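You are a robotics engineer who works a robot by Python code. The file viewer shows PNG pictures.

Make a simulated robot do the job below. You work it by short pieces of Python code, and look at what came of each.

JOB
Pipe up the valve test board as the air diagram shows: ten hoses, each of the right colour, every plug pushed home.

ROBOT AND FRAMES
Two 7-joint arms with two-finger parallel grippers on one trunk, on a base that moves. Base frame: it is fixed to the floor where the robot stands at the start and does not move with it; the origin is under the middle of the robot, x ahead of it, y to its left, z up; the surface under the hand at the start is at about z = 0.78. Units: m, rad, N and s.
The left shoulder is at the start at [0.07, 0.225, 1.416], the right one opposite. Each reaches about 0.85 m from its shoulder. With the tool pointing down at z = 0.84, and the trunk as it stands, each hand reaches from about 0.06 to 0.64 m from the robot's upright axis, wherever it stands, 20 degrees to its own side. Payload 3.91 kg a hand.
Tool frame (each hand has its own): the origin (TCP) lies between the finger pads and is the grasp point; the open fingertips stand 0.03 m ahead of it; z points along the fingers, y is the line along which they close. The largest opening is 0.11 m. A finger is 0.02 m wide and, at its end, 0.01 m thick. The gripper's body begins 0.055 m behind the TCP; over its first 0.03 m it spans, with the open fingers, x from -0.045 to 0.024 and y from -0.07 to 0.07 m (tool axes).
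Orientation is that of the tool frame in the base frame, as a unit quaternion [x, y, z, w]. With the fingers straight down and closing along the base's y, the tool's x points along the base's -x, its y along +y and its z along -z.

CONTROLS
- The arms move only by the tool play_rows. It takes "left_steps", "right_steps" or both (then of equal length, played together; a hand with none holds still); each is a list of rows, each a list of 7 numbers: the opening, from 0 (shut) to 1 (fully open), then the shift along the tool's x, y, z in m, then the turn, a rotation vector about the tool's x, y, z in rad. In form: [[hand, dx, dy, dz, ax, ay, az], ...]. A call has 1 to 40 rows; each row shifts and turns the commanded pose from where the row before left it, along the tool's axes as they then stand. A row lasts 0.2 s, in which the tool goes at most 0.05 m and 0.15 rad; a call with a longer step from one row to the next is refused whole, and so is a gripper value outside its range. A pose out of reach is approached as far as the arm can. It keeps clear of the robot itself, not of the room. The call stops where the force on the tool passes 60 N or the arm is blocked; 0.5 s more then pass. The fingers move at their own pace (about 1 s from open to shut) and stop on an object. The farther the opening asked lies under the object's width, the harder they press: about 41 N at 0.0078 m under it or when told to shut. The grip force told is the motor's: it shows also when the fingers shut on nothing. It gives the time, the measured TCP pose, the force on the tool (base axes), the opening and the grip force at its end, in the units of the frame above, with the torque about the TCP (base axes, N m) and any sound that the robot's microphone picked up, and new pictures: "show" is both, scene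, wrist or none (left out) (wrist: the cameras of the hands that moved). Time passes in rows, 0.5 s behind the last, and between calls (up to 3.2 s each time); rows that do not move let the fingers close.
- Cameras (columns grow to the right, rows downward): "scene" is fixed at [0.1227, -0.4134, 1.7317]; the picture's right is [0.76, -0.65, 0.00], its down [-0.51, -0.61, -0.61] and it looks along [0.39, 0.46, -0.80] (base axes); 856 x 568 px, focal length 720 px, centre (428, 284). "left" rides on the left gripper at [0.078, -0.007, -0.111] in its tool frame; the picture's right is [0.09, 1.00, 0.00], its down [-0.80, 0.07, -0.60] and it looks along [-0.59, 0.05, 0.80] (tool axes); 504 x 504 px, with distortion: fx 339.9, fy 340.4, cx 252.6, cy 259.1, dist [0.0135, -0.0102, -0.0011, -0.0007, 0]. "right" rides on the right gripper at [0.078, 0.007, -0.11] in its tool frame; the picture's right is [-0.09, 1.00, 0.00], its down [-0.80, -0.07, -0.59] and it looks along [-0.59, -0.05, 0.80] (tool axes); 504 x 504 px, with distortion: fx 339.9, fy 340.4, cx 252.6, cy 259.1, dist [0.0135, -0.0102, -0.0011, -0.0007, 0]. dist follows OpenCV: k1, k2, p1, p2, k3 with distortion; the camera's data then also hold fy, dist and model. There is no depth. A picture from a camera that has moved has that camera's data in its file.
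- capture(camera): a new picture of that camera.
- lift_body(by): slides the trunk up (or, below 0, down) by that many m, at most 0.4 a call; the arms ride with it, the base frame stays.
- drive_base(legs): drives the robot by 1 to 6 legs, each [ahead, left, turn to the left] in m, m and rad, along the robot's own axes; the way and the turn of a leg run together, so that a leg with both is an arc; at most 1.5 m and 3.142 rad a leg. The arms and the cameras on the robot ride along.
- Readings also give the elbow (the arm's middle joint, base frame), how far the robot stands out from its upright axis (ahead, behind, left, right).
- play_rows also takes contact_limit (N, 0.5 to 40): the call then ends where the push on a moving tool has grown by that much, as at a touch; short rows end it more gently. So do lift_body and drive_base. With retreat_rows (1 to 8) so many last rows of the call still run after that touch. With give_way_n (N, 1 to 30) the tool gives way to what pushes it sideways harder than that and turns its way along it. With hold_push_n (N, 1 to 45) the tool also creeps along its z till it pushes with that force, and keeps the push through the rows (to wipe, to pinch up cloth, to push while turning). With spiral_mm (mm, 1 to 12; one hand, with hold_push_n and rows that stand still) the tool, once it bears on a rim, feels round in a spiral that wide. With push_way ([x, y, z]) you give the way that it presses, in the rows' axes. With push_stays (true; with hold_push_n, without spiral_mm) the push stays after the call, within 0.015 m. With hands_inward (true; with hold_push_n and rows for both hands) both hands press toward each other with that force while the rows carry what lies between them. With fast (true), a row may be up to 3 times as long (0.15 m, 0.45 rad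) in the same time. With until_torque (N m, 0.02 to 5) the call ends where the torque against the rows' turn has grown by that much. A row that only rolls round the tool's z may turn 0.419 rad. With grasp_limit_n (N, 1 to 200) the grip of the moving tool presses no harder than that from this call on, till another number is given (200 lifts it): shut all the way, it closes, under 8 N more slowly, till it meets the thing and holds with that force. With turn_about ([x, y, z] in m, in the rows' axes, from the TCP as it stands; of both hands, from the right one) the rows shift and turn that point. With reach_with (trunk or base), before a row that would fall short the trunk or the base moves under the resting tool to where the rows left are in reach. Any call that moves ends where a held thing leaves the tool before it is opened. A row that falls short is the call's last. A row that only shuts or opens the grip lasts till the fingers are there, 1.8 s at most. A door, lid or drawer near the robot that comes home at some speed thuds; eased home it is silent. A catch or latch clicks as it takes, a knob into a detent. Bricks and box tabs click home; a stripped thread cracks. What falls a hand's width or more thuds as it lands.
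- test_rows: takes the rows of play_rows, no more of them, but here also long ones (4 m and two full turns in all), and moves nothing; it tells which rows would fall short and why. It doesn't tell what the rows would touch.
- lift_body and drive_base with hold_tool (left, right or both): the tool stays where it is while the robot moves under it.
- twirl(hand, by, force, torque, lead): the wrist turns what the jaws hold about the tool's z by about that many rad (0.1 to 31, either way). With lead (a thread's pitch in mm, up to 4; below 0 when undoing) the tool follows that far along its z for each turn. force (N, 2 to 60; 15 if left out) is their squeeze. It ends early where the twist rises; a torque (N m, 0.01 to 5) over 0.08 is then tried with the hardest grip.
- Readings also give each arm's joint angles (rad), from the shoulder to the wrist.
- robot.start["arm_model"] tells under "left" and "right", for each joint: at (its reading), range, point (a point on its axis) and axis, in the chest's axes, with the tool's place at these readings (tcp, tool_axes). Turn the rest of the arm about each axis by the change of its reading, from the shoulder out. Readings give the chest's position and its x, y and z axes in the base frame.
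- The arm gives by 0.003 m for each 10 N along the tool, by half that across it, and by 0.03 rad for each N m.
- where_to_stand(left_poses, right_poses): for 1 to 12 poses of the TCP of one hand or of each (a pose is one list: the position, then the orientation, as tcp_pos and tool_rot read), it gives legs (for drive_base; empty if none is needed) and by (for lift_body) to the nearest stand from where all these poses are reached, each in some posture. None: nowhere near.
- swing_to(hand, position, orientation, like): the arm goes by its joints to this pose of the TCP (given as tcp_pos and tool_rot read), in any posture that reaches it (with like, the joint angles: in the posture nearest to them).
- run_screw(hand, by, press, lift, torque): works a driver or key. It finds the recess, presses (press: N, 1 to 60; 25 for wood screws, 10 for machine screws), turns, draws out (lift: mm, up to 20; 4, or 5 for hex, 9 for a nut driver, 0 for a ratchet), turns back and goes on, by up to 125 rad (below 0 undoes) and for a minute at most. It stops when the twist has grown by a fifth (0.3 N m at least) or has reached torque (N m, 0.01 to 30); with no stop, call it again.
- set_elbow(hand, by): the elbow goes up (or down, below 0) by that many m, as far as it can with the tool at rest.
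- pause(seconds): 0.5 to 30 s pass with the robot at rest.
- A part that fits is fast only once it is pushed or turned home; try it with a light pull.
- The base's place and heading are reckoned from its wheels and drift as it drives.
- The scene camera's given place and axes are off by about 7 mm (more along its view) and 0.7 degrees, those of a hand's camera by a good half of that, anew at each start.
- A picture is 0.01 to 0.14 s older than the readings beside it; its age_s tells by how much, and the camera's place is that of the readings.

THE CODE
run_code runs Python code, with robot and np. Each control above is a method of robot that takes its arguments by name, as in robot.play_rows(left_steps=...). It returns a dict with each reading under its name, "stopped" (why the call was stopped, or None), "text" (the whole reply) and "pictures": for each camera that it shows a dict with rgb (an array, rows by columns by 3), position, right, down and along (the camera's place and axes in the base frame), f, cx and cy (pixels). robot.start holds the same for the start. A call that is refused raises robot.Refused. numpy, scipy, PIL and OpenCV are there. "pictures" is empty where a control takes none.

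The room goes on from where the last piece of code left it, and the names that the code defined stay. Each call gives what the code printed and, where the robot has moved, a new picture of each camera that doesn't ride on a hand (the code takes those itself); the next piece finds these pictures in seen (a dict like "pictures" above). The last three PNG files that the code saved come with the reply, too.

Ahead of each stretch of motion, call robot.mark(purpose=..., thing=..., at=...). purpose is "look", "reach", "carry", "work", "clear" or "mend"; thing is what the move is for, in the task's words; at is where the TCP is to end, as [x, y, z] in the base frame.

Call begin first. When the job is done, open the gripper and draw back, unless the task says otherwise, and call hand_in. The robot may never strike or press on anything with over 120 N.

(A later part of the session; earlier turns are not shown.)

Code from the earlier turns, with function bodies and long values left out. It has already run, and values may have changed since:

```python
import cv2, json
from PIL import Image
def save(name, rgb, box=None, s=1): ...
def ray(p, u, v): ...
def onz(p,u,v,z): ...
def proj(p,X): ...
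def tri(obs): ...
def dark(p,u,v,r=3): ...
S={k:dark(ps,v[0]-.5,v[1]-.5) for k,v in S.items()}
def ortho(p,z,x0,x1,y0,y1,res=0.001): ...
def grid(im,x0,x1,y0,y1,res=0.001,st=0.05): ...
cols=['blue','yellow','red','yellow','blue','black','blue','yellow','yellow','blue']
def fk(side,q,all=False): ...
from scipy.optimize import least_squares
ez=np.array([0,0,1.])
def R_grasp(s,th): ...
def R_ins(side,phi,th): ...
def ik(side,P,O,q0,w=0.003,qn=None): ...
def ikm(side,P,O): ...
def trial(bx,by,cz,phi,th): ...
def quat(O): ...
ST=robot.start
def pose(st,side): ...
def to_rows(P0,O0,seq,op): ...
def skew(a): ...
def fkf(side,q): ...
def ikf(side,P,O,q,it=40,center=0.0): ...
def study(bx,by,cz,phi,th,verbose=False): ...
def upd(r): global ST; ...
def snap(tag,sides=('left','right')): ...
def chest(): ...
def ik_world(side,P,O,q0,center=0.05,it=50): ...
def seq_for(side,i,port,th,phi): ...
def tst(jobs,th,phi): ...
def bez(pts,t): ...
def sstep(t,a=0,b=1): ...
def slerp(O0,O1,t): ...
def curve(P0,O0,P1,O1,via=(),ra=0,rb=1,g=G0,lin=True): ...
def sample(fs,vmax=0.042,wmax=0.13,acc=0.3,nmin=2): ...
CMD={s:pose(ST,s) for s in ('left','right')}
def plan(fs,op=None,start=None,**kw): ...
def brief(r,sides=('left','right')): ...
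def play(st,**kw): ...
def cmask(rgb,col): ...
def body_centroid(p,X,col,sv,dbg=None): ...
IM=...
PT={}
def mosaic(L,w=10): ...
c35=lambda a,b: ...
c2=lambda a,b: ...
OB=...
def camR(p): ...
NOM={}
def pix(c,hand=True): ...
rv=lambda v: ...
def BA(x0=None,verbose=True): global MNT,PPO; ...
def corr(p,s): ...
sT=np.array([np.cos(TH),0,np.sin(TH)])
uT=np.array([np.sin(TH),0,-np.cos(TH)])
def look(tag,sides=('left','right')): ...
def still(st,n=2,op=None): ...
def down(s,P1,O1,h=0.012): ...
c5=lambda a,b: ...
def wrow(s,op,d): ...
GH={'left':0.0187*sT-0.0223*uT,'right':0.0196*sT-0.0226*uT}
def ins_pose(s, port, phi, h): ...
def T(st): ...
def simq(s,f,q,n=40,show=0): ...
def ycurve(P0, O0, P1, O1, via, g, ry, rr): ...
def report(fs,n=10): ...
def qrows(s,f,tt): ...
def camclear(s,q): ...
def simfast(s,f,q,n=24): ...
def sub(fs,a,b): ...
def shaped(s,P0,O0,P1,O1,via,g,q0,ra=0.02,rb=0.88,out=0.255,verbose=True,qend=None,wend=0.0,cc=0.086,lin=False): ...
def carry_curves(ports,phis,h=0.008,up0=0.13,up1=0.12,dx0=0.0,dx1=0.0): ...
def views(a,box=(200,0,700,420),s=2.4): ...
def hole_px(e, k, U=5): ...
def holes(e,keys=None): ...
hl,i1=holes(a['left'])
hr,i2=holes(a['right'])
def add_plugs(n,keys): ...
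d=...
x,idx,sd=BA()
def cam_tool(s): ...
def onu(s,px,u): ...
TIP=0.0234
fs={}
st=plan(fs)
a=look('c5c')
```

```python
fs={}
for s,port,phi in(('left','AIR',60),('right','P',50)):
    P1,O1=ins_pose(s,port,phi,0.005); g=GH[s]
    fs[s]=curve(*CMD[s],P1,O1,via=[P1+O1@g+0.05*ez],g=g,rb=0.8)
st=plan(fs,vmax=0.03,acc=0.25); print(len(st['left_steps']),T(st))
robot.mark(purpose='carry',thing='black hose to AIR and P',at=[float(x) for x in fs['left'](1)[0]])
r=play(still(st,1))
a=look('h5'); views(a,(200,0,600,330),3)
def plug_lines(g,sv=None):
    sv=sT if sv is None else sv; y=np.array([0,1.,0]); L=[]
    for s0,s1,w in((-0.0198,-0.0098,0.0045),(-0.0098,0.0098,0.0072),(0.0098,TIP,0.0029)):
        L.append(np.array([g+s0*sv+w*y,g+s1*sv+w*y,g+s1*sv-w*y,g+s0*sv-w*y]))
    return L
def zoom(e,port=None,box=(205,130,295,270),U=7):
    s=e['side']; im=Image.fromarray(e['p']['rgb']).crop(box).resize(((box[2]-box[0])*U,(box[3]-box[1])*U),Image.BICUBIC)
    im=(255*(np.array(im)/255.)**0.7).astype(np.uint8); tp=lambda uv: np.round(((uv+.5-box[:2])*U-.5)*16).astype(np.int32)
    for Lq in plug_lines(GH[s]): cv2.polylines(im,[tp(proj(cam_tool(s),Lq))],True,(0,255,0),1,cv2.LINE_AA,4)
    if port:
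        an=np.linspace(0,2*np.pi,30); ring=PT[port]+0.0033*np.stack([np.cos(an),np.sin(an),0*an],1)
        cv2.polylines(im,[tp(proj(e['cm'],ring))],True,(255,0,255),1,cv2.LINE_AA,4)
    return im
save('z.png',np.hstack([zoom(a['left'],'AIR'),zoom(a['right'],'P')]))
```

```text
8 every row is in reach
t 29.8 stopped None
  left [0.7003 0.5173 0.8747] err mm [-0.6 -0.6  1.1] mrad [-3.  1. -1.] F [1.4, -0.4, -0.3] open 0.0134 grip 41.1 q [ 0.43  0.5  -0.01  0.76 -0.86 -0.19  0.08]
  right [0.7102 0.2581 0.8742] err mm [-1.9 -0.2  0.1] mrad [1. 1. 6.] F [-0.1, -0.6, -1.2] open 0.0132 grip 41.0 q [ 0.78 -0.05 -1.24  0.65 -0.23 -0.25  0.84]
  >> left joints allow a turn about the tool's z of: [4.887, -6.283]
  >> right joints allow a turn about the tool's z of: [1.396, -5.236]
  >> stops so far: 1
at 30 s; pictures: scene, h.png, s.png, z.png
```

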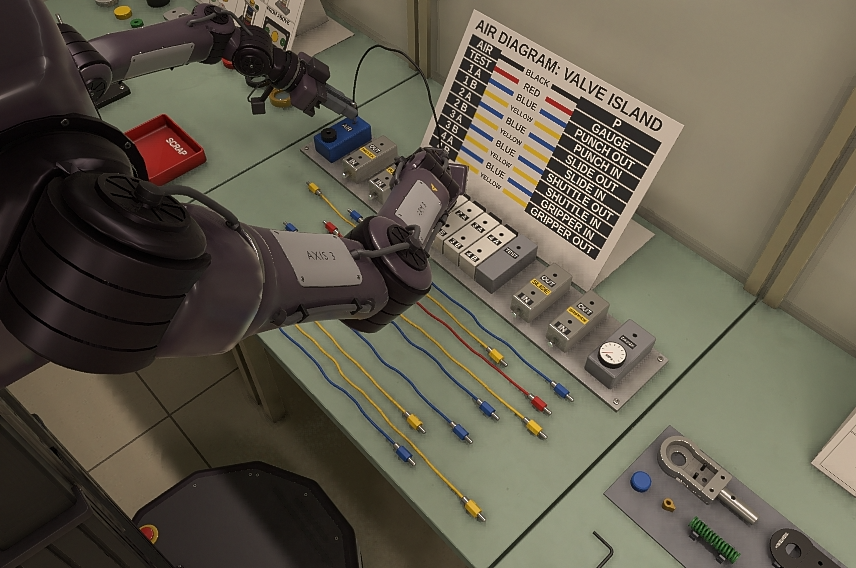

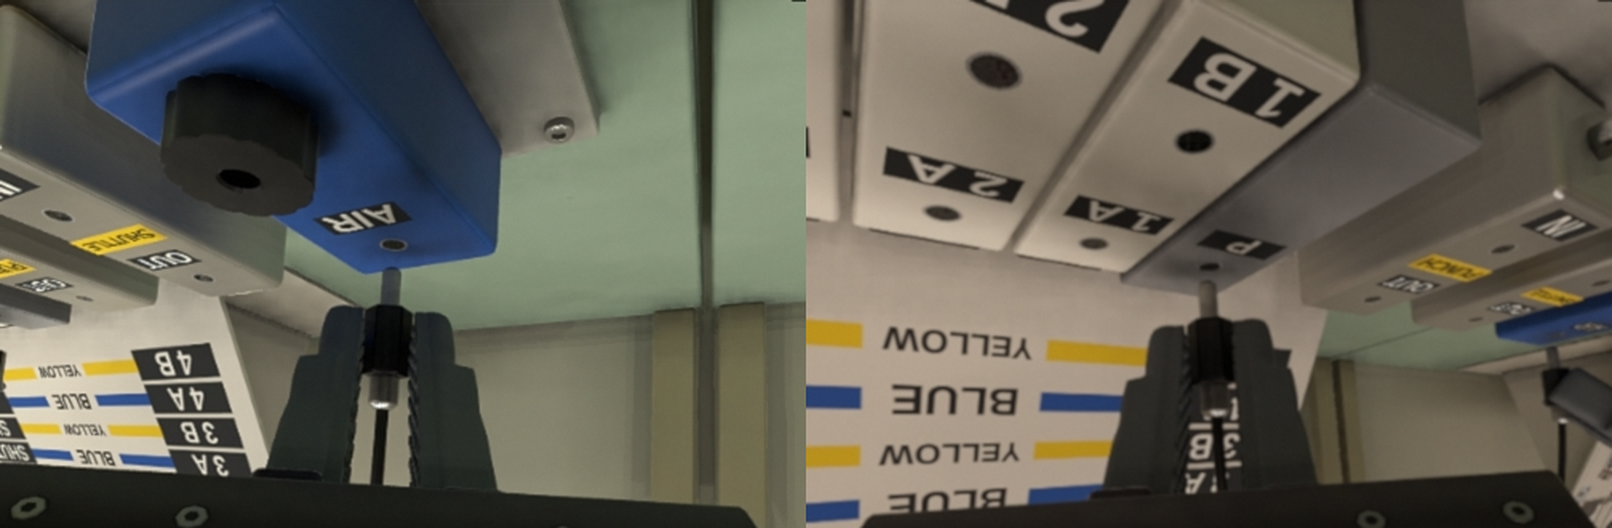

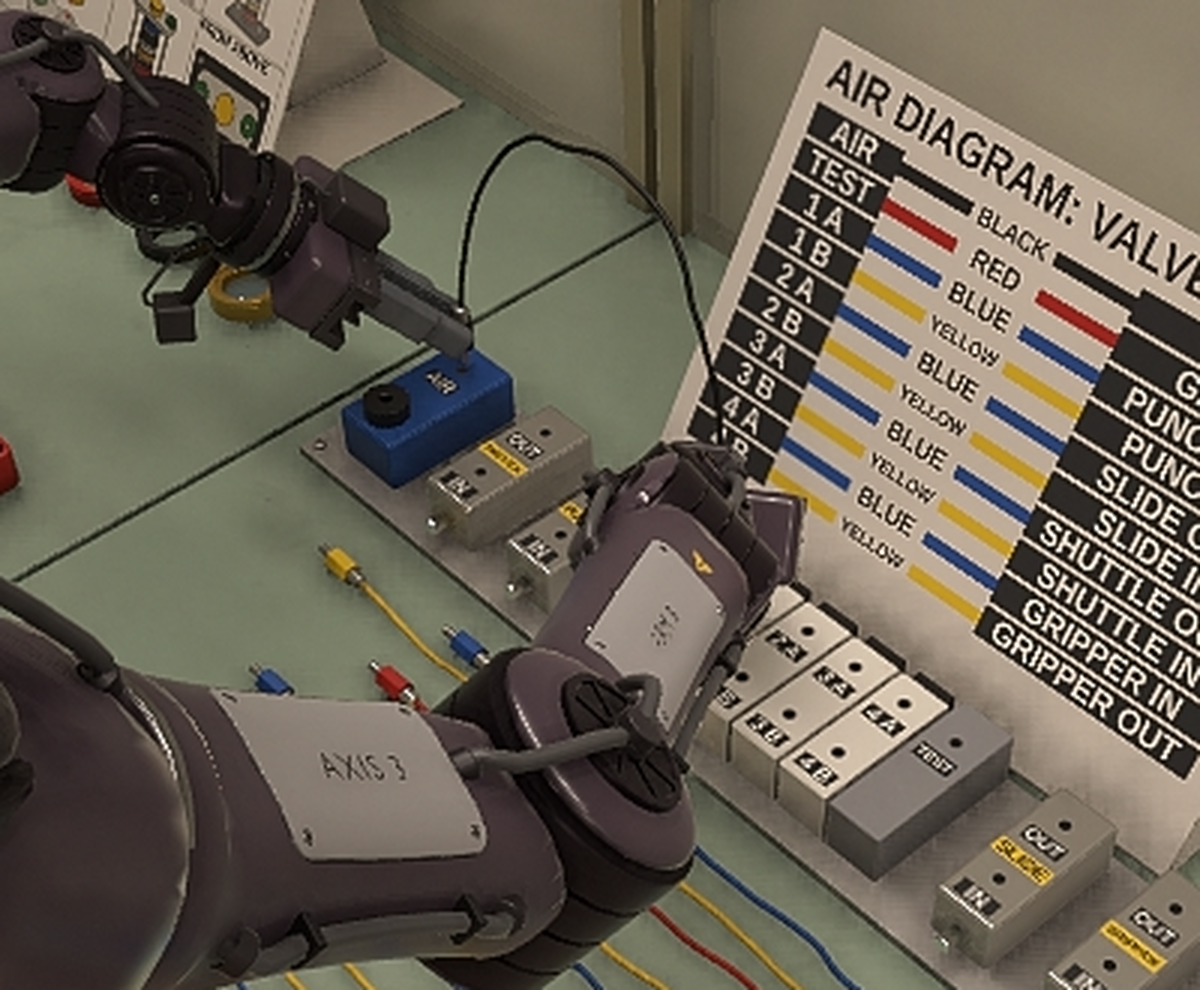

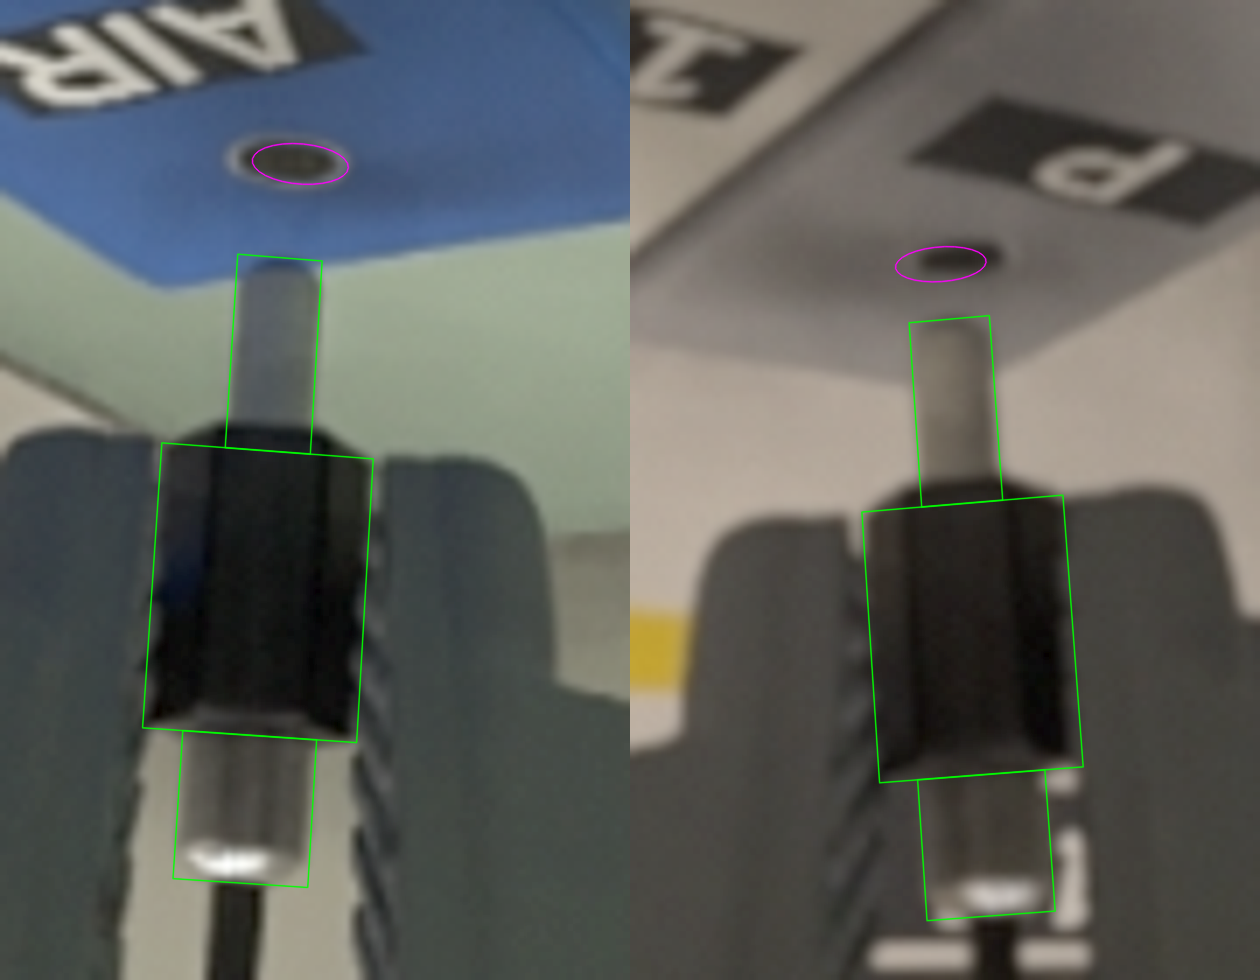

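```python
def hole_px(e,k,cam='cm'):
    p=e[cam]; X=PT[k]; c=proj(p,X)[0]; d=np.linalg.norm(X-p['position']); v=X-p['position']
    if v@p['along']<0.05 or not(10<c[0]<494 and 8<c[1]<285) or (v@p['along'])/d<0.7: return None,None
    res=0.0002; n=55; xs=X[0]+res*np.arange(n,-n-1,-1); ys=X[1]+res*np.arange(n,-n-1,-1)
    Y,Xg=np.meshgrid(ys,xs); uv=proj(p,np.stack([Xg.ravel(),Y.ravel(),np.full(Xg.size,X[2])],1)).astype(np.float32)
    im=cv2.remap(p['rgb'],uv[:,0].reshape(Xg.shape),uv[:,1].reshape(Xg.shape),cv2.INTER_CUBIC)
    g=im.astype(float).sum(2); cx=cy=n; yy,xx=np.mgrid[:2*n+1,:2*n+1]
    for _ in range(8):
        rr=np.hypot(xx-cx,yy-cy); ring=g[(rr>25)&(rr<31)]; bg=np.median(ring); fg=np.percentile(g[rr<20],8)
        w=np.clip((bg-g)/max(bg-fg,1)-0.3,0,0.4)*(rr<26)
        if w.sum()<1: return None,None
        cx,cy=(w*xx).sum()/w.sum(),(w*yy).sum()/w.sum()
    ql=ring.std()/max(bg-fg,1)
    W=np.array([X[0]+res*(n-cy),X[1]+res*(n-cx),X[2]]); im=im.copy(); cv2.circle(im,(int(round(cx)),int(round(cy))),17,(255,0,255),1)
    cv2.putText(im,k,(1,9),0,0.35,(255,255,0),1)
    return proj(p,W)[0],(im,W-X,np.degrees(np.arcsin((p['position'][2]-X[2])/d)),d,ql,w.sum()/0.4*res*res*1e6)
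USED=set()
def holes(e,keys=None,verbose=True):
    out={};ims=[]
    for k in (keys or S):
        if k in USED: continue
        c,i=hole_px(e,k)
        if c is None: continue
        ok=i[3]<0.3 and i[4]<0.25 and 18<i[5]<50 and np.linalg.norm(i[1])<0.005
        if ok: out[k]=c; ims.append(i[0])
        if verbose and i[3]<0.3: print(' ',e['side'],k,(i[1]*1e3).round(1)[:2],'elev %.0f dist %.3f q %.2f area %.0f'%i[2:],ok)
    return out,ims
def refine(e,H):
    s=e['side']; ct=cam_tool(s); Ct=ct['position']; Rt=camR(ct); ks=list(H); X=np.array([PT[k] for k in ks]); uv=np.array([H[k] for k in ks])
    def pose_(x): return e['Pm']+x[:3],rv(x[3:])@e['Om']
    def res(x):
        P,O=pose_(x); r=pix((X-(P+O@Ct))@(O@Rt))+PPO-uv
        return np.r_[r.ravel()/0.3,x[:3]/0.0006,x[3:]/0.002]
    if not ks: e['Pr'],e['Or']=e['Pm'],e['Om']; return
    sol=least_squares(res,np.zeros(6),x_scale=1e-3,loss='soft_l1',f_scale=2); e['Pr'],e['Or']=pose_(sol.x)
    print(' ',s,'refine',(sol.x*1e3).round(1),'rms px',(0.3*np.sqrt((sol.fun[:-6]**2).mean())).round(2),ks)
def tip_off(e,port):
    s=e['side']; tip=e['Pr']+e['Or']@(GH[s]+TIP*sT); d=PT[port]-tip; y=e['Or'][:,1]; l=np.cross(ez,y)
    print(' ',s,port,'port-tip mm',(d*1e3).round(2),'lat %.2f depth %.2f'%(d@y*1e3,d@l*1e3),'axis',(e['Or']@sT).round(3)); return d
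HH={};ims=[]
for s,port in(('left','AIR'),('right','P')):
    HH[s],i=holes(a[s]); ims+=i; refine(a[s],HH[s]); tip_off(a[s],port)
save('a.png',mosaic(ims,8),None,1.4)
# the other camera's side view of each plug
def cam_ref(e):
    ct=cam_tool(e['side']); q=dict(ct); q['rgb']=e['p']['rgb']; q['position']=e['Pr']+e['Or']@ct['position']; q['right'],q['down'],q['along']=(e['Or']@camR(ct)).T; return q
def side_view(eo,e,U=10,R_=35):
    cam=cam_ref(eo); g=e['Pr']+e['Or']@GH[e['side']]; sv=e['Or']@sT; c=proj(cam,g)[0]; box=np.array([int(c[0])-R_,int(c[1])-R_,int(c[0])+R_,int(c[1])+R_])
    im=np.array(Image.fromarray(cam['rgb']).crop(tuple(box)).resize((2*R_*U,2*R_*U),Image.BICUBIC)); im=(255*(im/255.)**0.7).astype(np.uint8)
    y=np.cross(g-cam['position'],sv); y/=np.linalg.norm(y); tp=lambda uv: np.round(((uv+.5-box[:2])*U-.5)*16).astype(np.int32)
    for s0,s1,w in((-0.0198,-0.0098,0.0045),(-0.0098,0.0098,0.0068),(0.0098,TIP,0.0029)):
        cv2.polylines(im,[tp(proj(cam,np.array([g+s0*sv+w*y,g+s1*sv+w*y,g+s1*sv-w*y,g+s0*sv-w*y])))],True,(0,255,0),1,cv2.LINE_AA,4)
    return im
save('z.png',np.hstack([side_view(a['right'],a['left']),side_view(a['left'],a['right'])]))
```

```text
left AIR [-0.7 -0.6] elev 23 dist 0.171 q 0.12 area 28 True
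  left SHOUT [-0.6 -0.5] elev 18 dist 0.222 q 0.04 area 31 True
  left SHIN [-0.5 -0.6] elev 20 dist 0.195 q 0.04 area 31 True
  left PUOUT [-0.4 -0.5] elev 14 dist 0.282 q 0.06 area 33 True
  left refine [ 0.4  0.7  0.1  0.4 -0.2 -0.6] rms px 0.06 ['AIR', 'SHOUT', 'SHIN', 'PUOUT']
  left AIR port-tip mm [-0.59  0.52 -6.52] lat 0.17 depth 0.77 axis [-0.001 -0.002 -1.   ]
  right SHOUT [-1.3  1.2] elev 13 dist 0.292 q 0.12 area 37 True
  right PUOUT [-1.2  1. ] elev 17 dist 0.231 q 0.04 area 30 True
  right PUIN [-1.3  1. ] elev 19 dist 0.205 q 0.03 area 28 True
  right P [-1.5  0.8] elev 22 dist 0.179 q 0.08 area 29 True
  right 1A [-1.8  0.8] elev 24 dist 0.162 q 0.11 area 40 True
  right 1B [-1.4  0.9] elev 33 dist 0.121 q 0.02 area 40 True
  right 2A [-1.9  1.1] elev 26 dist 0.152 q 0.06 area 40 True
  right 2B [-1.4  1.1] elev 37 dist 0.109 q 0.07 area 42 True
  right refine [ 1.  -1.2  0.3 -1.5 -0.9 -0.8] rms px 0.1 ['SHOUT', 'PUOUT', 'PUIN', 'P', '1A', '1B', '2A', '2B']
  right P port-tip mm [ 0.16  1.8  -4.89] lat 1.28 depth -1.28 axis [ 0.    -0.002 -1.   ]
at 30 s; pictures: a.png, z.png
```

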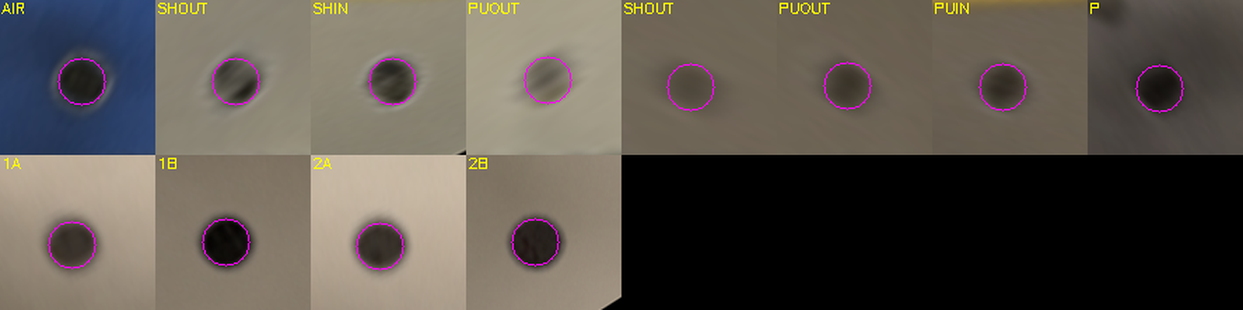

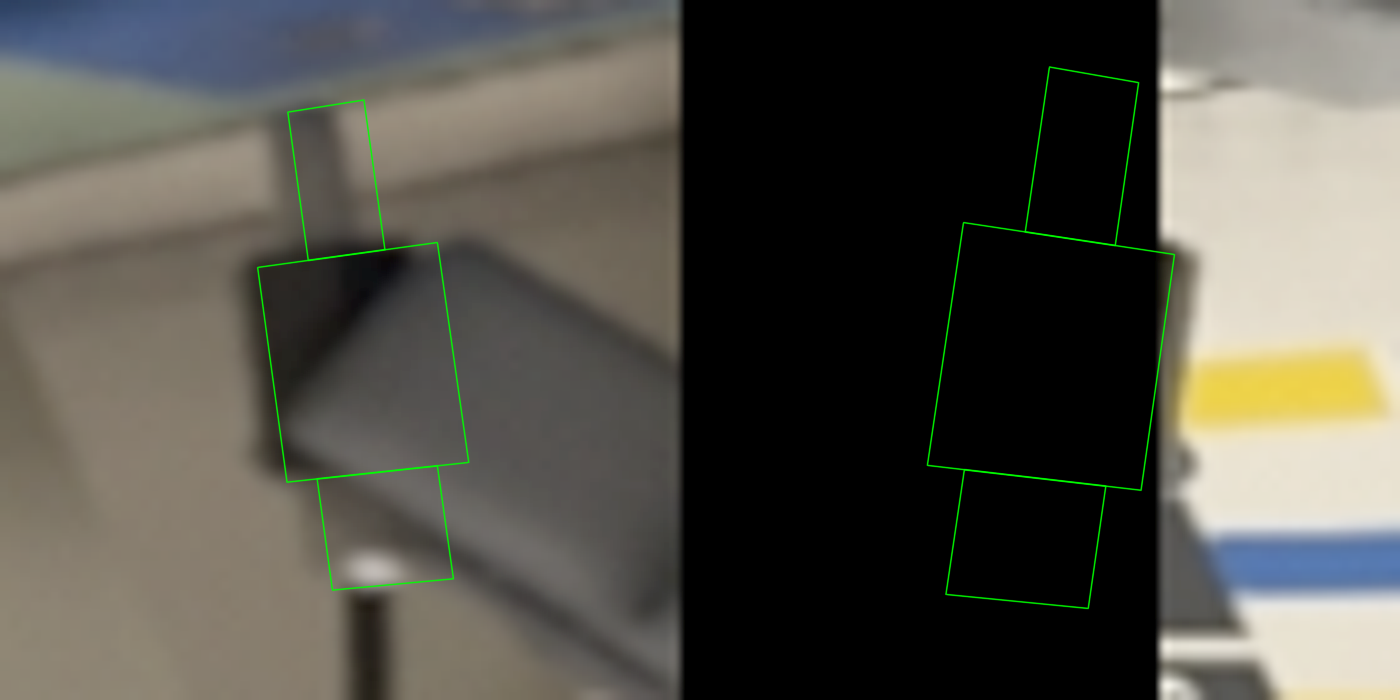

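```python
for s in('left','right'):
    for k,c in HH[s].items(): OB.append(['h5'+s[0],k,c,0.2])
x,idx,sd=BA(verbose=False)
for k in('left','right','fing','zp','zh','pp'): print(k,x[idx[k]],'sd',sd[idx[k]])
ZH=x[idx['zh']][0]; ZP=x[idx['zp']][0]
for s,port in(('left','AIR'),('right','P')):
    e=a[s]; d=x[idx['Ih5'+s[0]]]; c=corr(e['p'],s); C=c['position']+d[:3]; Rc=rv(d[3:])@camR(c); ct=cam_tool(s)
    e['Or']=Rc@camR(ct).T; e['Pr']=C-e['Or']@ct['position']; print(s,(e['Pr']-e['Pm'])*1e3)
for s,u,tp,fe in(('left',ZP-0.8092,(475,284),(445,731)),('right',ZP-0.8094,(503,328),(537,757))):
    A=onu(s,c5(*tp),u);B=onu(s,c5(*fe),u); print(s,'u',u,'tip s,y',A@sT,A[1],'len',(A-B)@sT)
    GH[s]=(A@sT-0.0234)*sT+u*uT+np.array([0,A[1],0])
for s,port in(('left','AIR'),('right','P')): tip_off(a[s],port)
save('z.png',np.hstack([side_view(a['right'],a['left']),side_view(a['left'],a['right'])]))
sp=corr(robot.capture(camera='scene')['pictures']['scene'],'scene')
e=a['left']; tip=e['Pr']+e['Or']@(GH['left']+TIP*sT); c=proj(sp,tip)[0]; box=np.array([int(c[0])-25,int(c[1])-35,int(c[0])+25,int(c[1])+15]); U=16
im=np.array(Image.fromarray(sp['rgb']).crop(tuple(box)).resize((50*U,50*U),Image.BICUBIC)); im=(255*(im/255.)**0.7).astype(np.uint8)
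for X,colr in((tip,(0,255,0)),(tip+0.0432*ez,(0,255,0)),(tip+0.055*ez,(0,255,0)),(PT['AIR'],(255,0,255))):
    u=((proj(sp,X)[0]+.5-box[:2])*U-.5).round().astype(int); cv2.circle(im,tuple(int(v) for v in u),3,colr,-1)
save('s.png',im)
```

```text
left [ 0.005   0.0016 -0.0014 -0.0021  0.0011  0.0012] sd [0.0003 0.0005 0.0005 0.0019 0.0016 0.0012]
right [-0.0015 -0.0009 -0.0091  0.0001 -0.0002  0.0011] sd [0.0003 0.0005 0.0005 0.002  0.0016 0.0014]
fing [0.009  0.0008 0.0292] sd [0.0002 0.0001 0.0005]
zp [0.7881] sd [0.0005]
zh [0.8269] sd [0.0005]
pp [-0. -0.] sd [0.3578 0.3591]
left [ 0.236   0.1185 -0.5423]
right [ 0.1134 -1.3127  0.1009]
left u -0.021106506465595642 tip s,y 0.04164884942722465 -0.00030801848732718313 len 0.043291398062746116
right u -0.02130650646559562 tip s,y 0.04194890600606207 7.233113941715157e-05 len 0.043405518400175654
  left AIR port-tip mm [-1.97  1.26 -5.85] lat 0.11 depth 2.34 axis [-0.002 -0.001 -1.   ]
  right P port-tip mm [ 0.61  2.04 -5.09] lat 1.17 depth -1.78 axis [-0.    -0.001 -1.   ]
at 30 s; pictures: z.png, s.png
```

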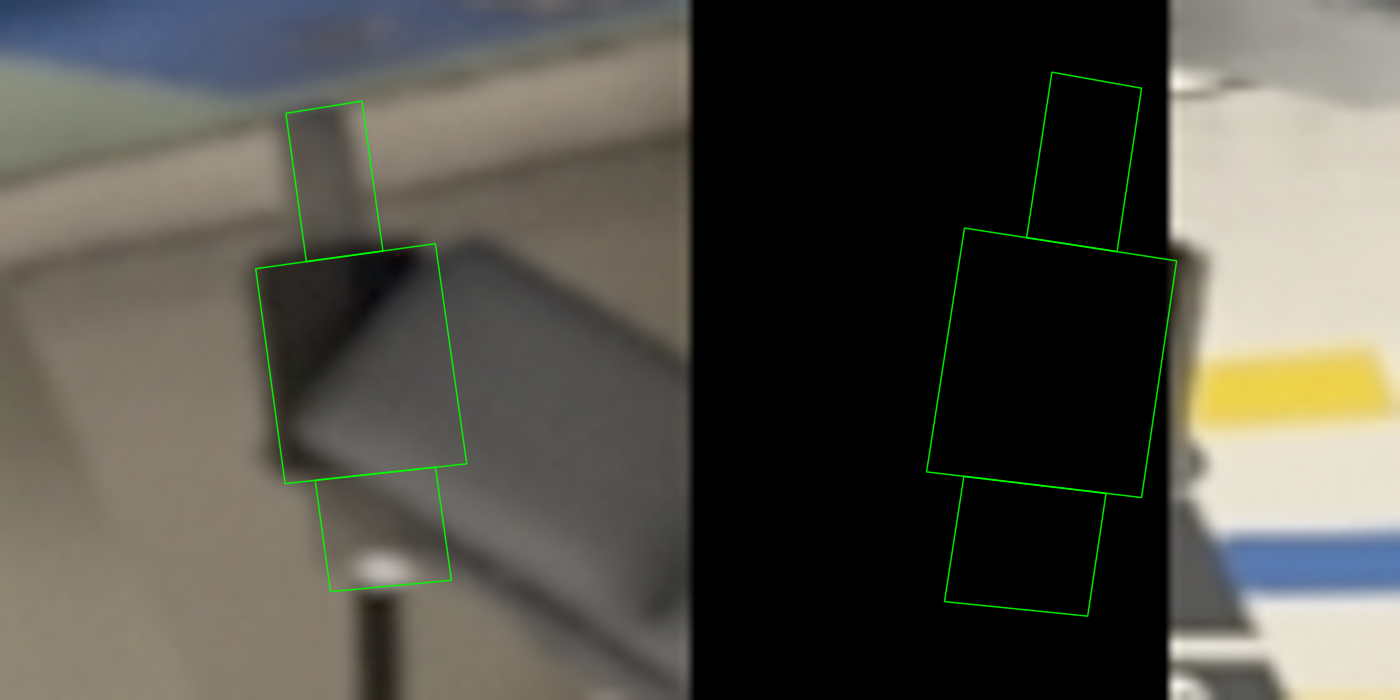

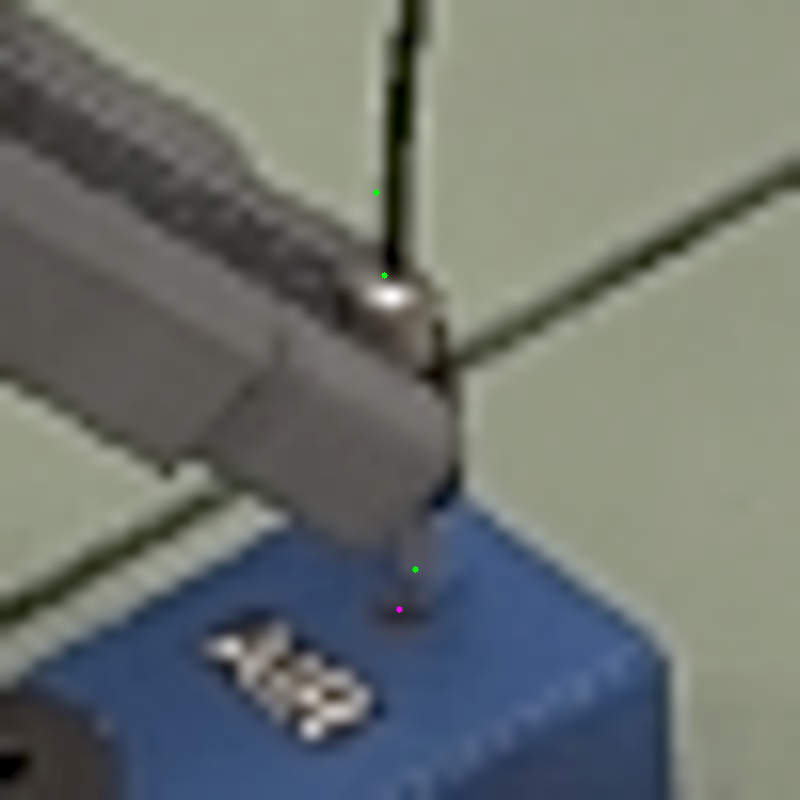

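```python
GH['left']=GH['left']+(-0.0218-GH['left']@uT)*uT; GH['right']=GH['right']+(-0.0222-GH['right']@uT)*uT
D={s:tip_off(a[s],port) for s,port in(('left','AIR'),('right','P'))}
def rows_from(s,ds,op=0.): return [wrow(s,op,d) for d in ds]
st={}
for s in D:
    d=D[s]; lat=np.r_[d[:2],0]
    st[s+'_steps']=rows_from(s,[lat*0.6+[0,0,-0.0005],lat*0.4+[0,0,(d[2]+0.0025)*0.5],[0,0,(d[2]+0.0025)*0.5]]+[[0,0,-0.0015]]*4)
robot.mark(purpose='work',thing='black hose plugs into AIR and P',at=[float(x) for x in ins_pose('left','AIR',60,-0.0136)[0]])
r=play(still(st,2),contact_limit=6)
a=look('i5a')
for s,port in(('left','AIR'),('right','P')):
    HH[s],i=holes(a[s],[k for k in S if k not in('AIR','P')],False); refine(a[s],HH[s]); tip_off(a[s],port)
save('z.png',np.hstack([zoom(a['left'],'AIR'),zoom(a['right'],'P')]))
```

```text
left AIR port-tip mm [-2.58  1.6  -5.84] lat 0.11 depth 3.03 axis [-0.002 -0.001 -1.   ]
  right P port-tip mm [-0.07  1.46 -5.09] lat 1.17 depth -0.89 axis [-0.    -0.001 -1.   ]
t 31.9 stopped None
  left [0.6984 0.519  0.8657] err mm [-0.1  0.6  0.6] mrad [ 3. -1.  1.] F [0.3, 1.4, 2.2] open 0.0134 grip 41.6 q [ 0.44  0.5  -0.02  0.71 -0.84 -0.17  0.06]
  right [0.7117 0.2584 0.8674] err mm [ 0.8 -0.8  2.8] mrad [ 3. -1. -0.] F [-1.4, -1.0, 3.3] open 0.0132 grip 40.9 q [ 0.78 -0.08 -1.24  0.59 -0.22 -0.22  0.83]
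  >> left_mean force: [-0.06, 1.13, 1.69]
  >> right_mean force: [-1.39, -1.37, 2.74]
  >> left joints allow a turn about the tool's z of: [4.887, -6.283]
  >> right joints allow a turn about the tool's z of: [1.396, -5.061]
  >> stops so far: 1
  left refine [-0.   0.  -0.6  0.2 -0.4  0.5] rms px 0.09 ['SHOUT', 'SHIN', 'PUOUT']
  left AIR port-tip mm [ 0.49 -0.02  3.35] lat 0.23 depth -0.44 axis [ 0. -0. -1.]
  right refine [-1.5 -0.6  0.5 -1.4  0.1  0.2] rms px 0.11 ['SHOUT', 'PUOUT', 'PUIN', '1A', '1B', '2A', '2B']
  right P port-tip mm [ 0.03 -0.08  1.57] lat -0.08 depth 0.03 axis [ 0.001  0.    -1.   ]
at 32 s; pictures: scene, z.png
```

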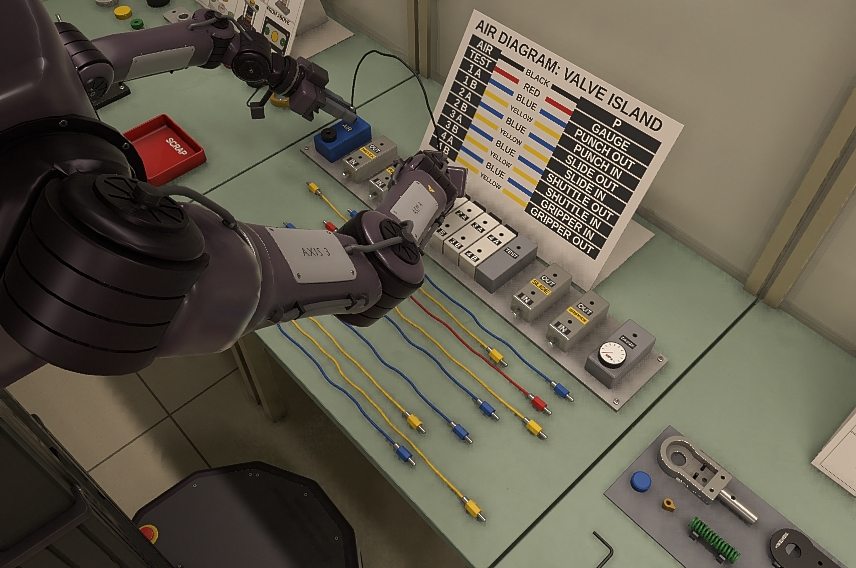

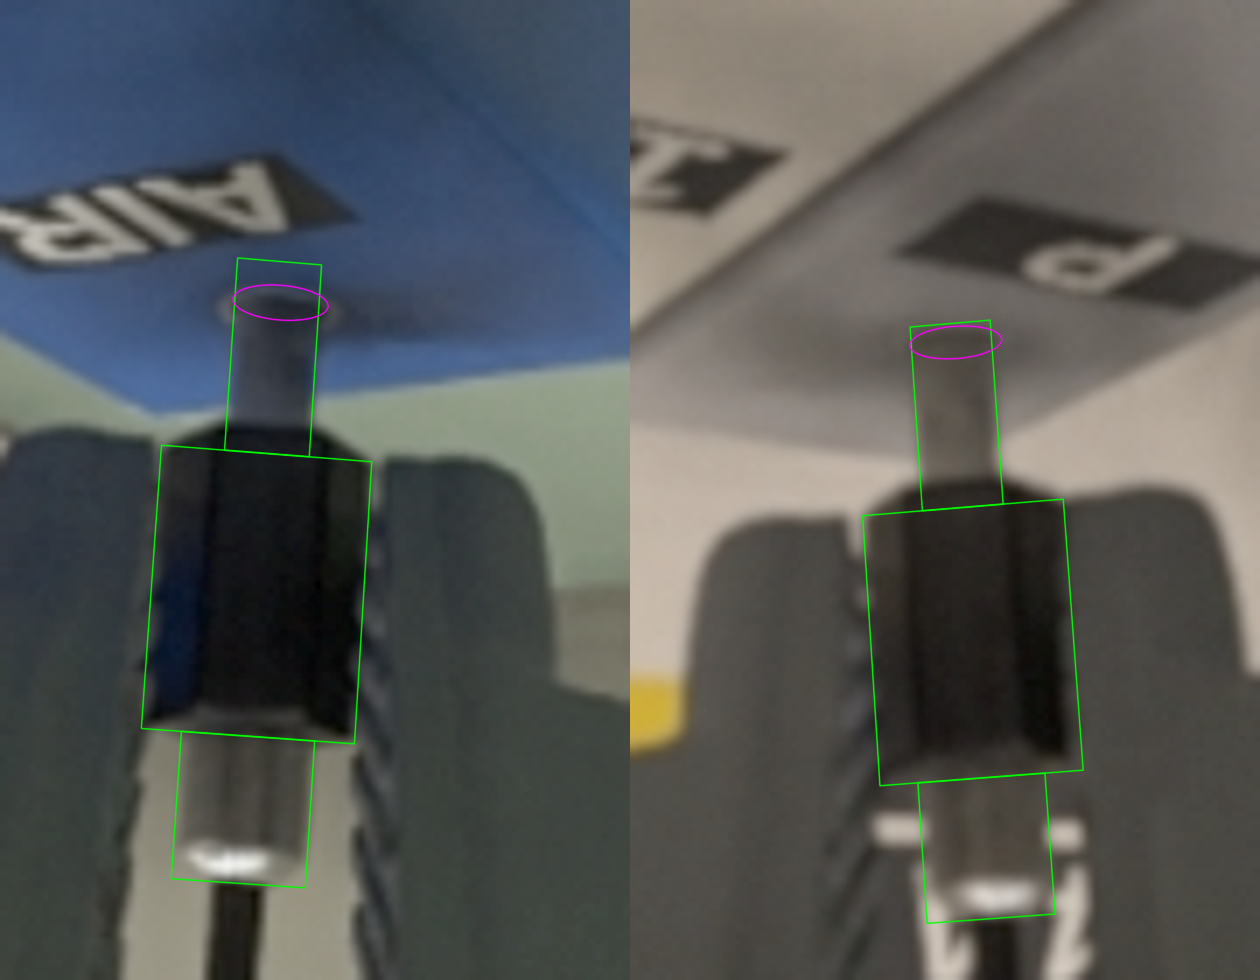

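```python
st={'left_steps':rows_from('left',[[0.0001,0.0001,-0.0005]]+[[0,0,-0.0015]]*3),'right_steps':rows_from('right',[[-0.0004,-0.0004,-0.0003]]+[[0,0,-0.0015]]*3)}
r=play(still(st,2),contact_limit=12)
def status(tag,ports):
    a=look(tag); out={}
    for s,port in zip(('left','right'),ports):
        H,i=holes(a[s],[k for k in S if k not in ports],False); refine(a[s],H); out[s]=tip_off(a[s],port)
    save('z.png',np.hstack([zoom(a['left'],ports[0]),zoom(a['right'],ports[1])])); return a,out
a,D=status('i5b',('AIR','P'))
```

```text
t 33.3 stopped None
  left [0.6975 0.5193 0.8614] err mm [-0.8  0.7  0.7] mrad [-2. -2. -1.] F [-1.6, 1.0, 5.1] open 0.0134 grip 40.8 q [ 0.45  0.49 -0.03  0.68 -0.84 -0.15  0.04]
  right [0.7108 0.2586 0.8619] err mm [-1.2  0.5  0.1] mrad [ 0. -1. -2.] F [-1.4, -1.1, 2.5] open 0.0132 grip 41.1 q [ 0.78 -0.1  -1.24  0.55 -0.2  -0.19  0.83]
  >> left_mean force: [-1.17, 0.69, 4.1]
  >> right_mean force: [-0.01, -0.46, 3.16]
  >> left joints allow a turn about the tool's z of: [4.887, -6.283]
  >> right joints allow a turn about the tool's z of: [1.396, -5.061]
  >> stops so far: 1
  left refine [ 0.   0.2 -0.3  0.5  0.   1.2] rms px 0.09 ['SHOUT', 'SHIN', 'PUOUT']
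  left AIR port-tip mm [ 0.65 -0.55  7.02] lat -0.16 depth -0.84 axis [ 0.002 -0.003 -1.   ]
  right refine [-0.9 -1.   0.5 -0.4  0.3 -0. ] rms px 0.08 ['SHOUT', 'PUOUT', 'PUIN', '1A', '1B', '2A', '2B']
  right P port-tip mm [0.23 0.06 6.55] lat -0.11 depth -0.22 axis [ 0.003  0.001 -1.   ]
at 33 s; pictures: scene, z.png
```

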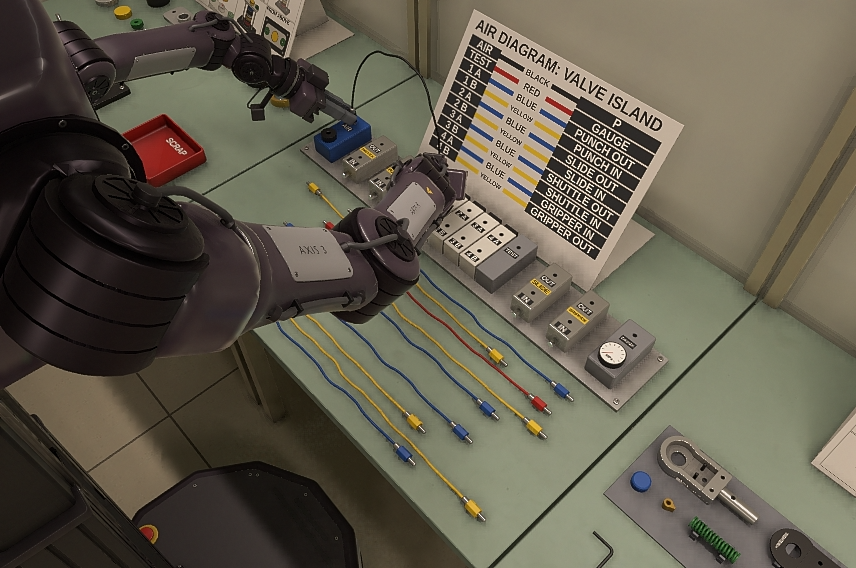

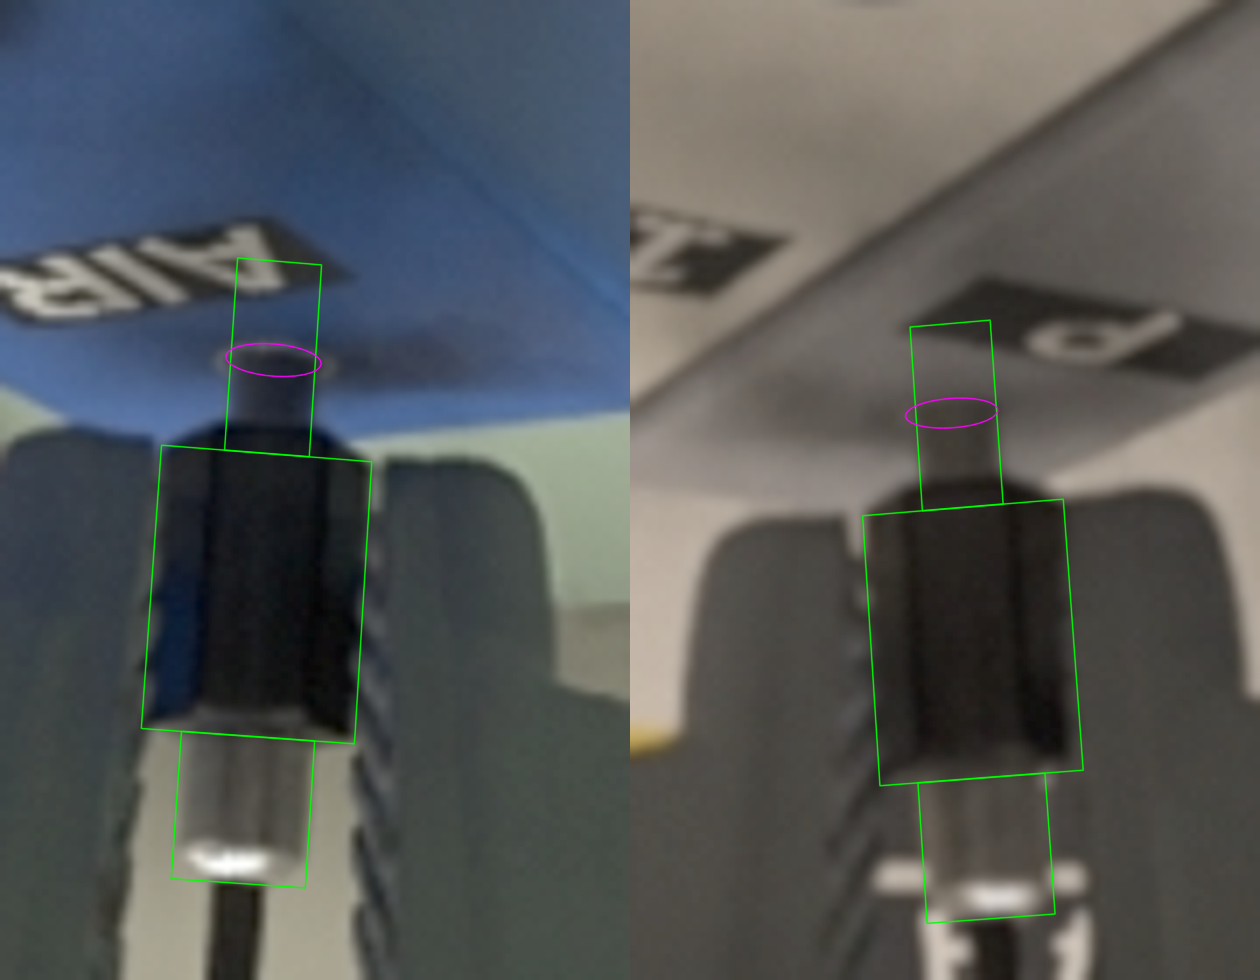

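```python
st={s+'_steps':rows_from(s,[[0,0,-0.002]]*2+[[0,0,-0.001]]*(5 if s=='left' else 5)+[[0,0,-0.0001 if s=='left' else -0.0006]]) for s in('left','right')}
r=play(still(st,2),contact_limit=18)
a,D=status('i5c',('AIR','P'))
```

```text
t 35.5 stopped None
  left [0.6973 0.5197 0.8545] err mm [-0.6  0.7  1.9] mrad [-1. -6.  1.] F [-0.8, 0.7, 8.6] open 0.0134 grip 41.4 q [ 0.49  0.49 -0.04  0.6  -0.83 -0.12  0.01]
  right [0.7099 0.258  0.8555] err mm [-1.6 -0.7  3.5] mrad [ 0. -6.  1.] F [-2.2, -2.1, 8.9] open 0.0132 grip 41.2 q [ 0.79 -0.14 -1.25  0.46 -0.19 -0.15  0.81]
  >> left_mean force: [-1.51, 0.74, 8.71]
  >> right_mean force: [-2.77, -3.63, 9.72]
  >> left joints allow a turn about the tool's z of: [4.887, -6.283]
  >> right joints allow a turn about the tool's z of: [1.222, -5.061]
  >> heard: snap, snap
  >> stops so far: 1
  left refine [-0.2 -0.5  0.5 -1.  -0.   3.4] rms px 0.34 ['SHOUT', 'SHIN', 'PUOUT']
  left AIR port-tip mm [ 0.55 -0.3  13.51] lat 0.01 depth -0.62 axis [ 0.007 -0.005 -1.   ]
  right refine [-0.5 -0.9  0.  -0.8 -0.3 -1.7] rms px 0.16 ['SHOUT', 'PUOUT', 'PUIN', '1A', '1B', '2A', '2B']
  right P port-tip mm [ 0.28  0.08 13.01] lat -0.18 depth -0.27 axis [ 0.01   0.002 -1.   ]
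at 36 s; pictures: scene, z.png
```

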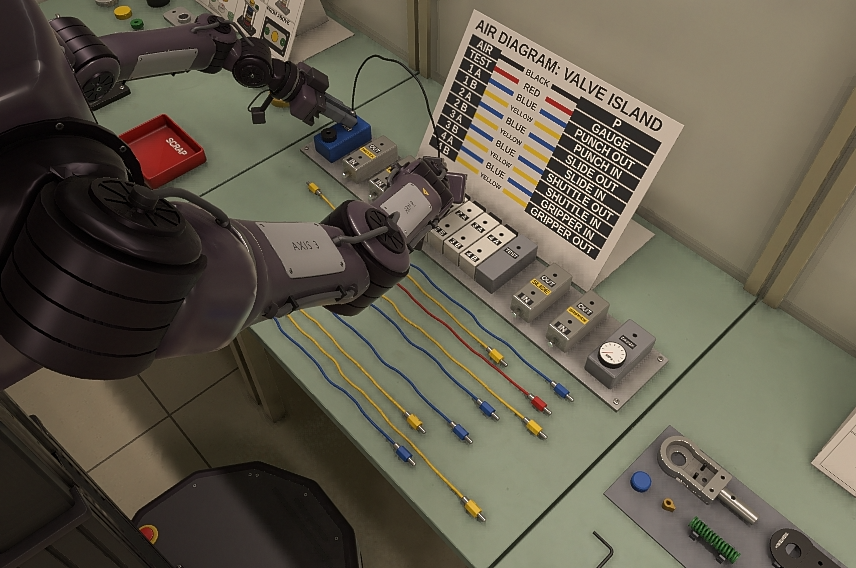

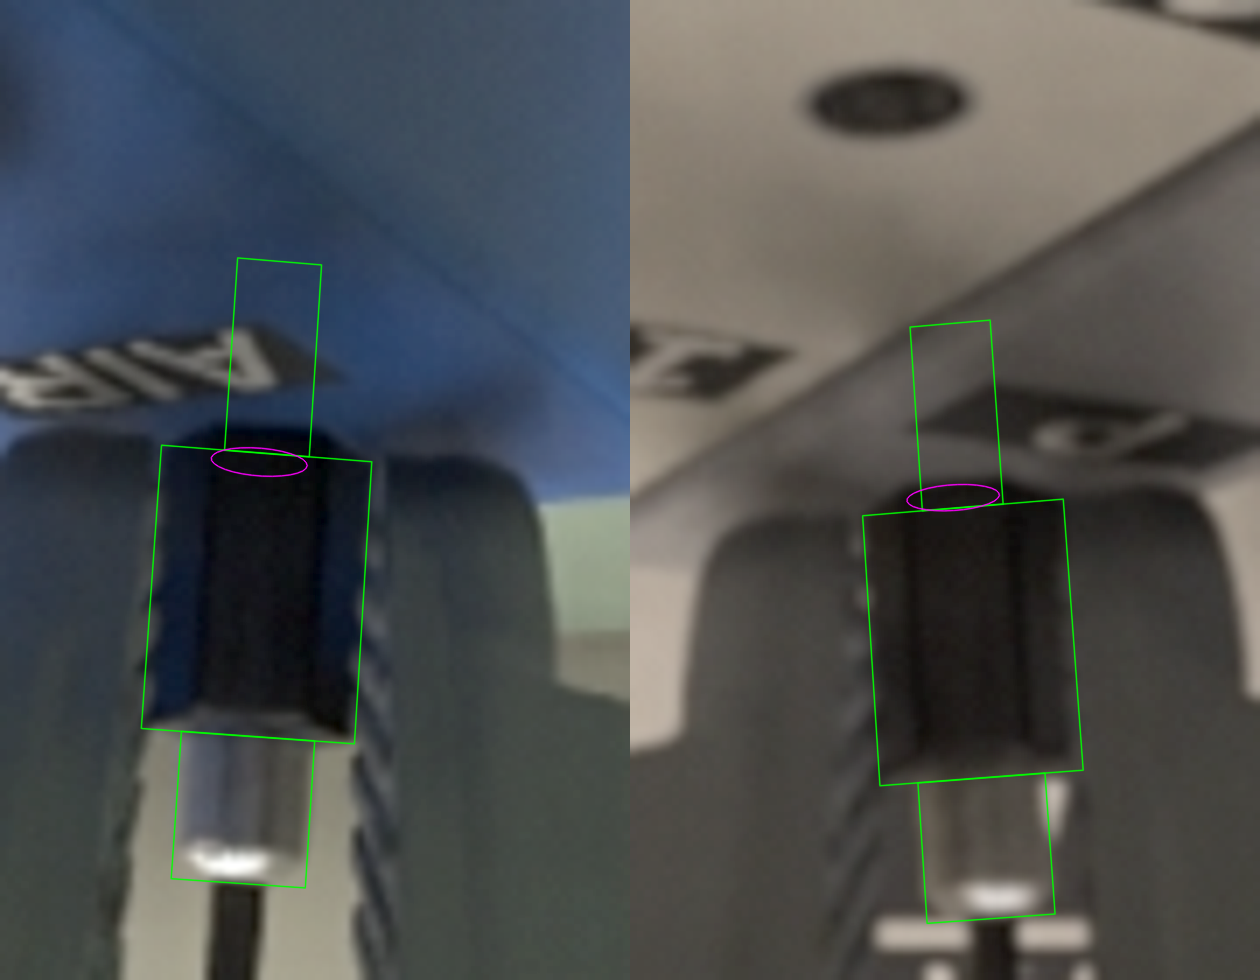

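```python
robot.mark(purpose='work',thing='black hose plugs, light pull',at=[float(x) for x in CMD['left'][0]])
st={'left_steps':rows_from('left',[[0,0,0.0022],[0,0,0.0012],[0,0,0.0006]]),'right_steps':rows_from('right',[[0,0,0.003],[0,0,0.0014],[0,0,0.0008]])}
r=play(still(st,2))
a,D=status('i5d',('AIR','P'))
```

```text
t 36.6 stopped None
  left [0.6976 0.5197 0.8546] err mm [-0.4  0.3 -3.8] mrad [ 0.  6. -3.] F [-1.9, 0.1, 2.2] open 0.0134 grip 40.8 q [ 0.47  0.49 -0.04  0.64 -0.83 -0.14  0.02]
  right [0.7101 0.2581 0.8557] err mm [-0.7 -0.5 -5. ] mrad [-3.  6. -0.] F [0.4, 0.6, -1.0] open 0.0132 grip 41.1 q [ 0.78 -0.12 -1.24  0.51 -0.2  -0.18  0.82]
  >> left_mean force: [-1.25, 1.31, 2.84]
  >> right_mean force: [0.11, -0.28, -0.82]
  >> left joints allow a turn about the tool's z of: [4.887, -6.283]
  >> right joints allow a turn about the tool's z of: [1.222, -5.061]
  >> stops so far: 1
  left refine [ 0.2 -0.9 -0.1  0.1  0.8 -0.2] rms px 0.31 ['SHOUT', 'SHIN', 'PUOUT']
  left AIR port-tip mm [ 0.49 -0.26 13.44] lat -0.02 depth -0.55 axis [ 0.    -0.003 -1.   ]
  right refine [-0.1 -0.8  0.5 -0.7  0.2 -1.1] rms px 0.1 ['SHOUT', 'PUOUT', 'PUIN', '1A', '1B', '2A', '2B']
  right P port-tip mm [ 0.25  0.11 12.99] lat -0.13 depth -0.26 axis [ 0.003 -0.003 -1.   ]
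at 37 s; pictures: scene, z.png
```

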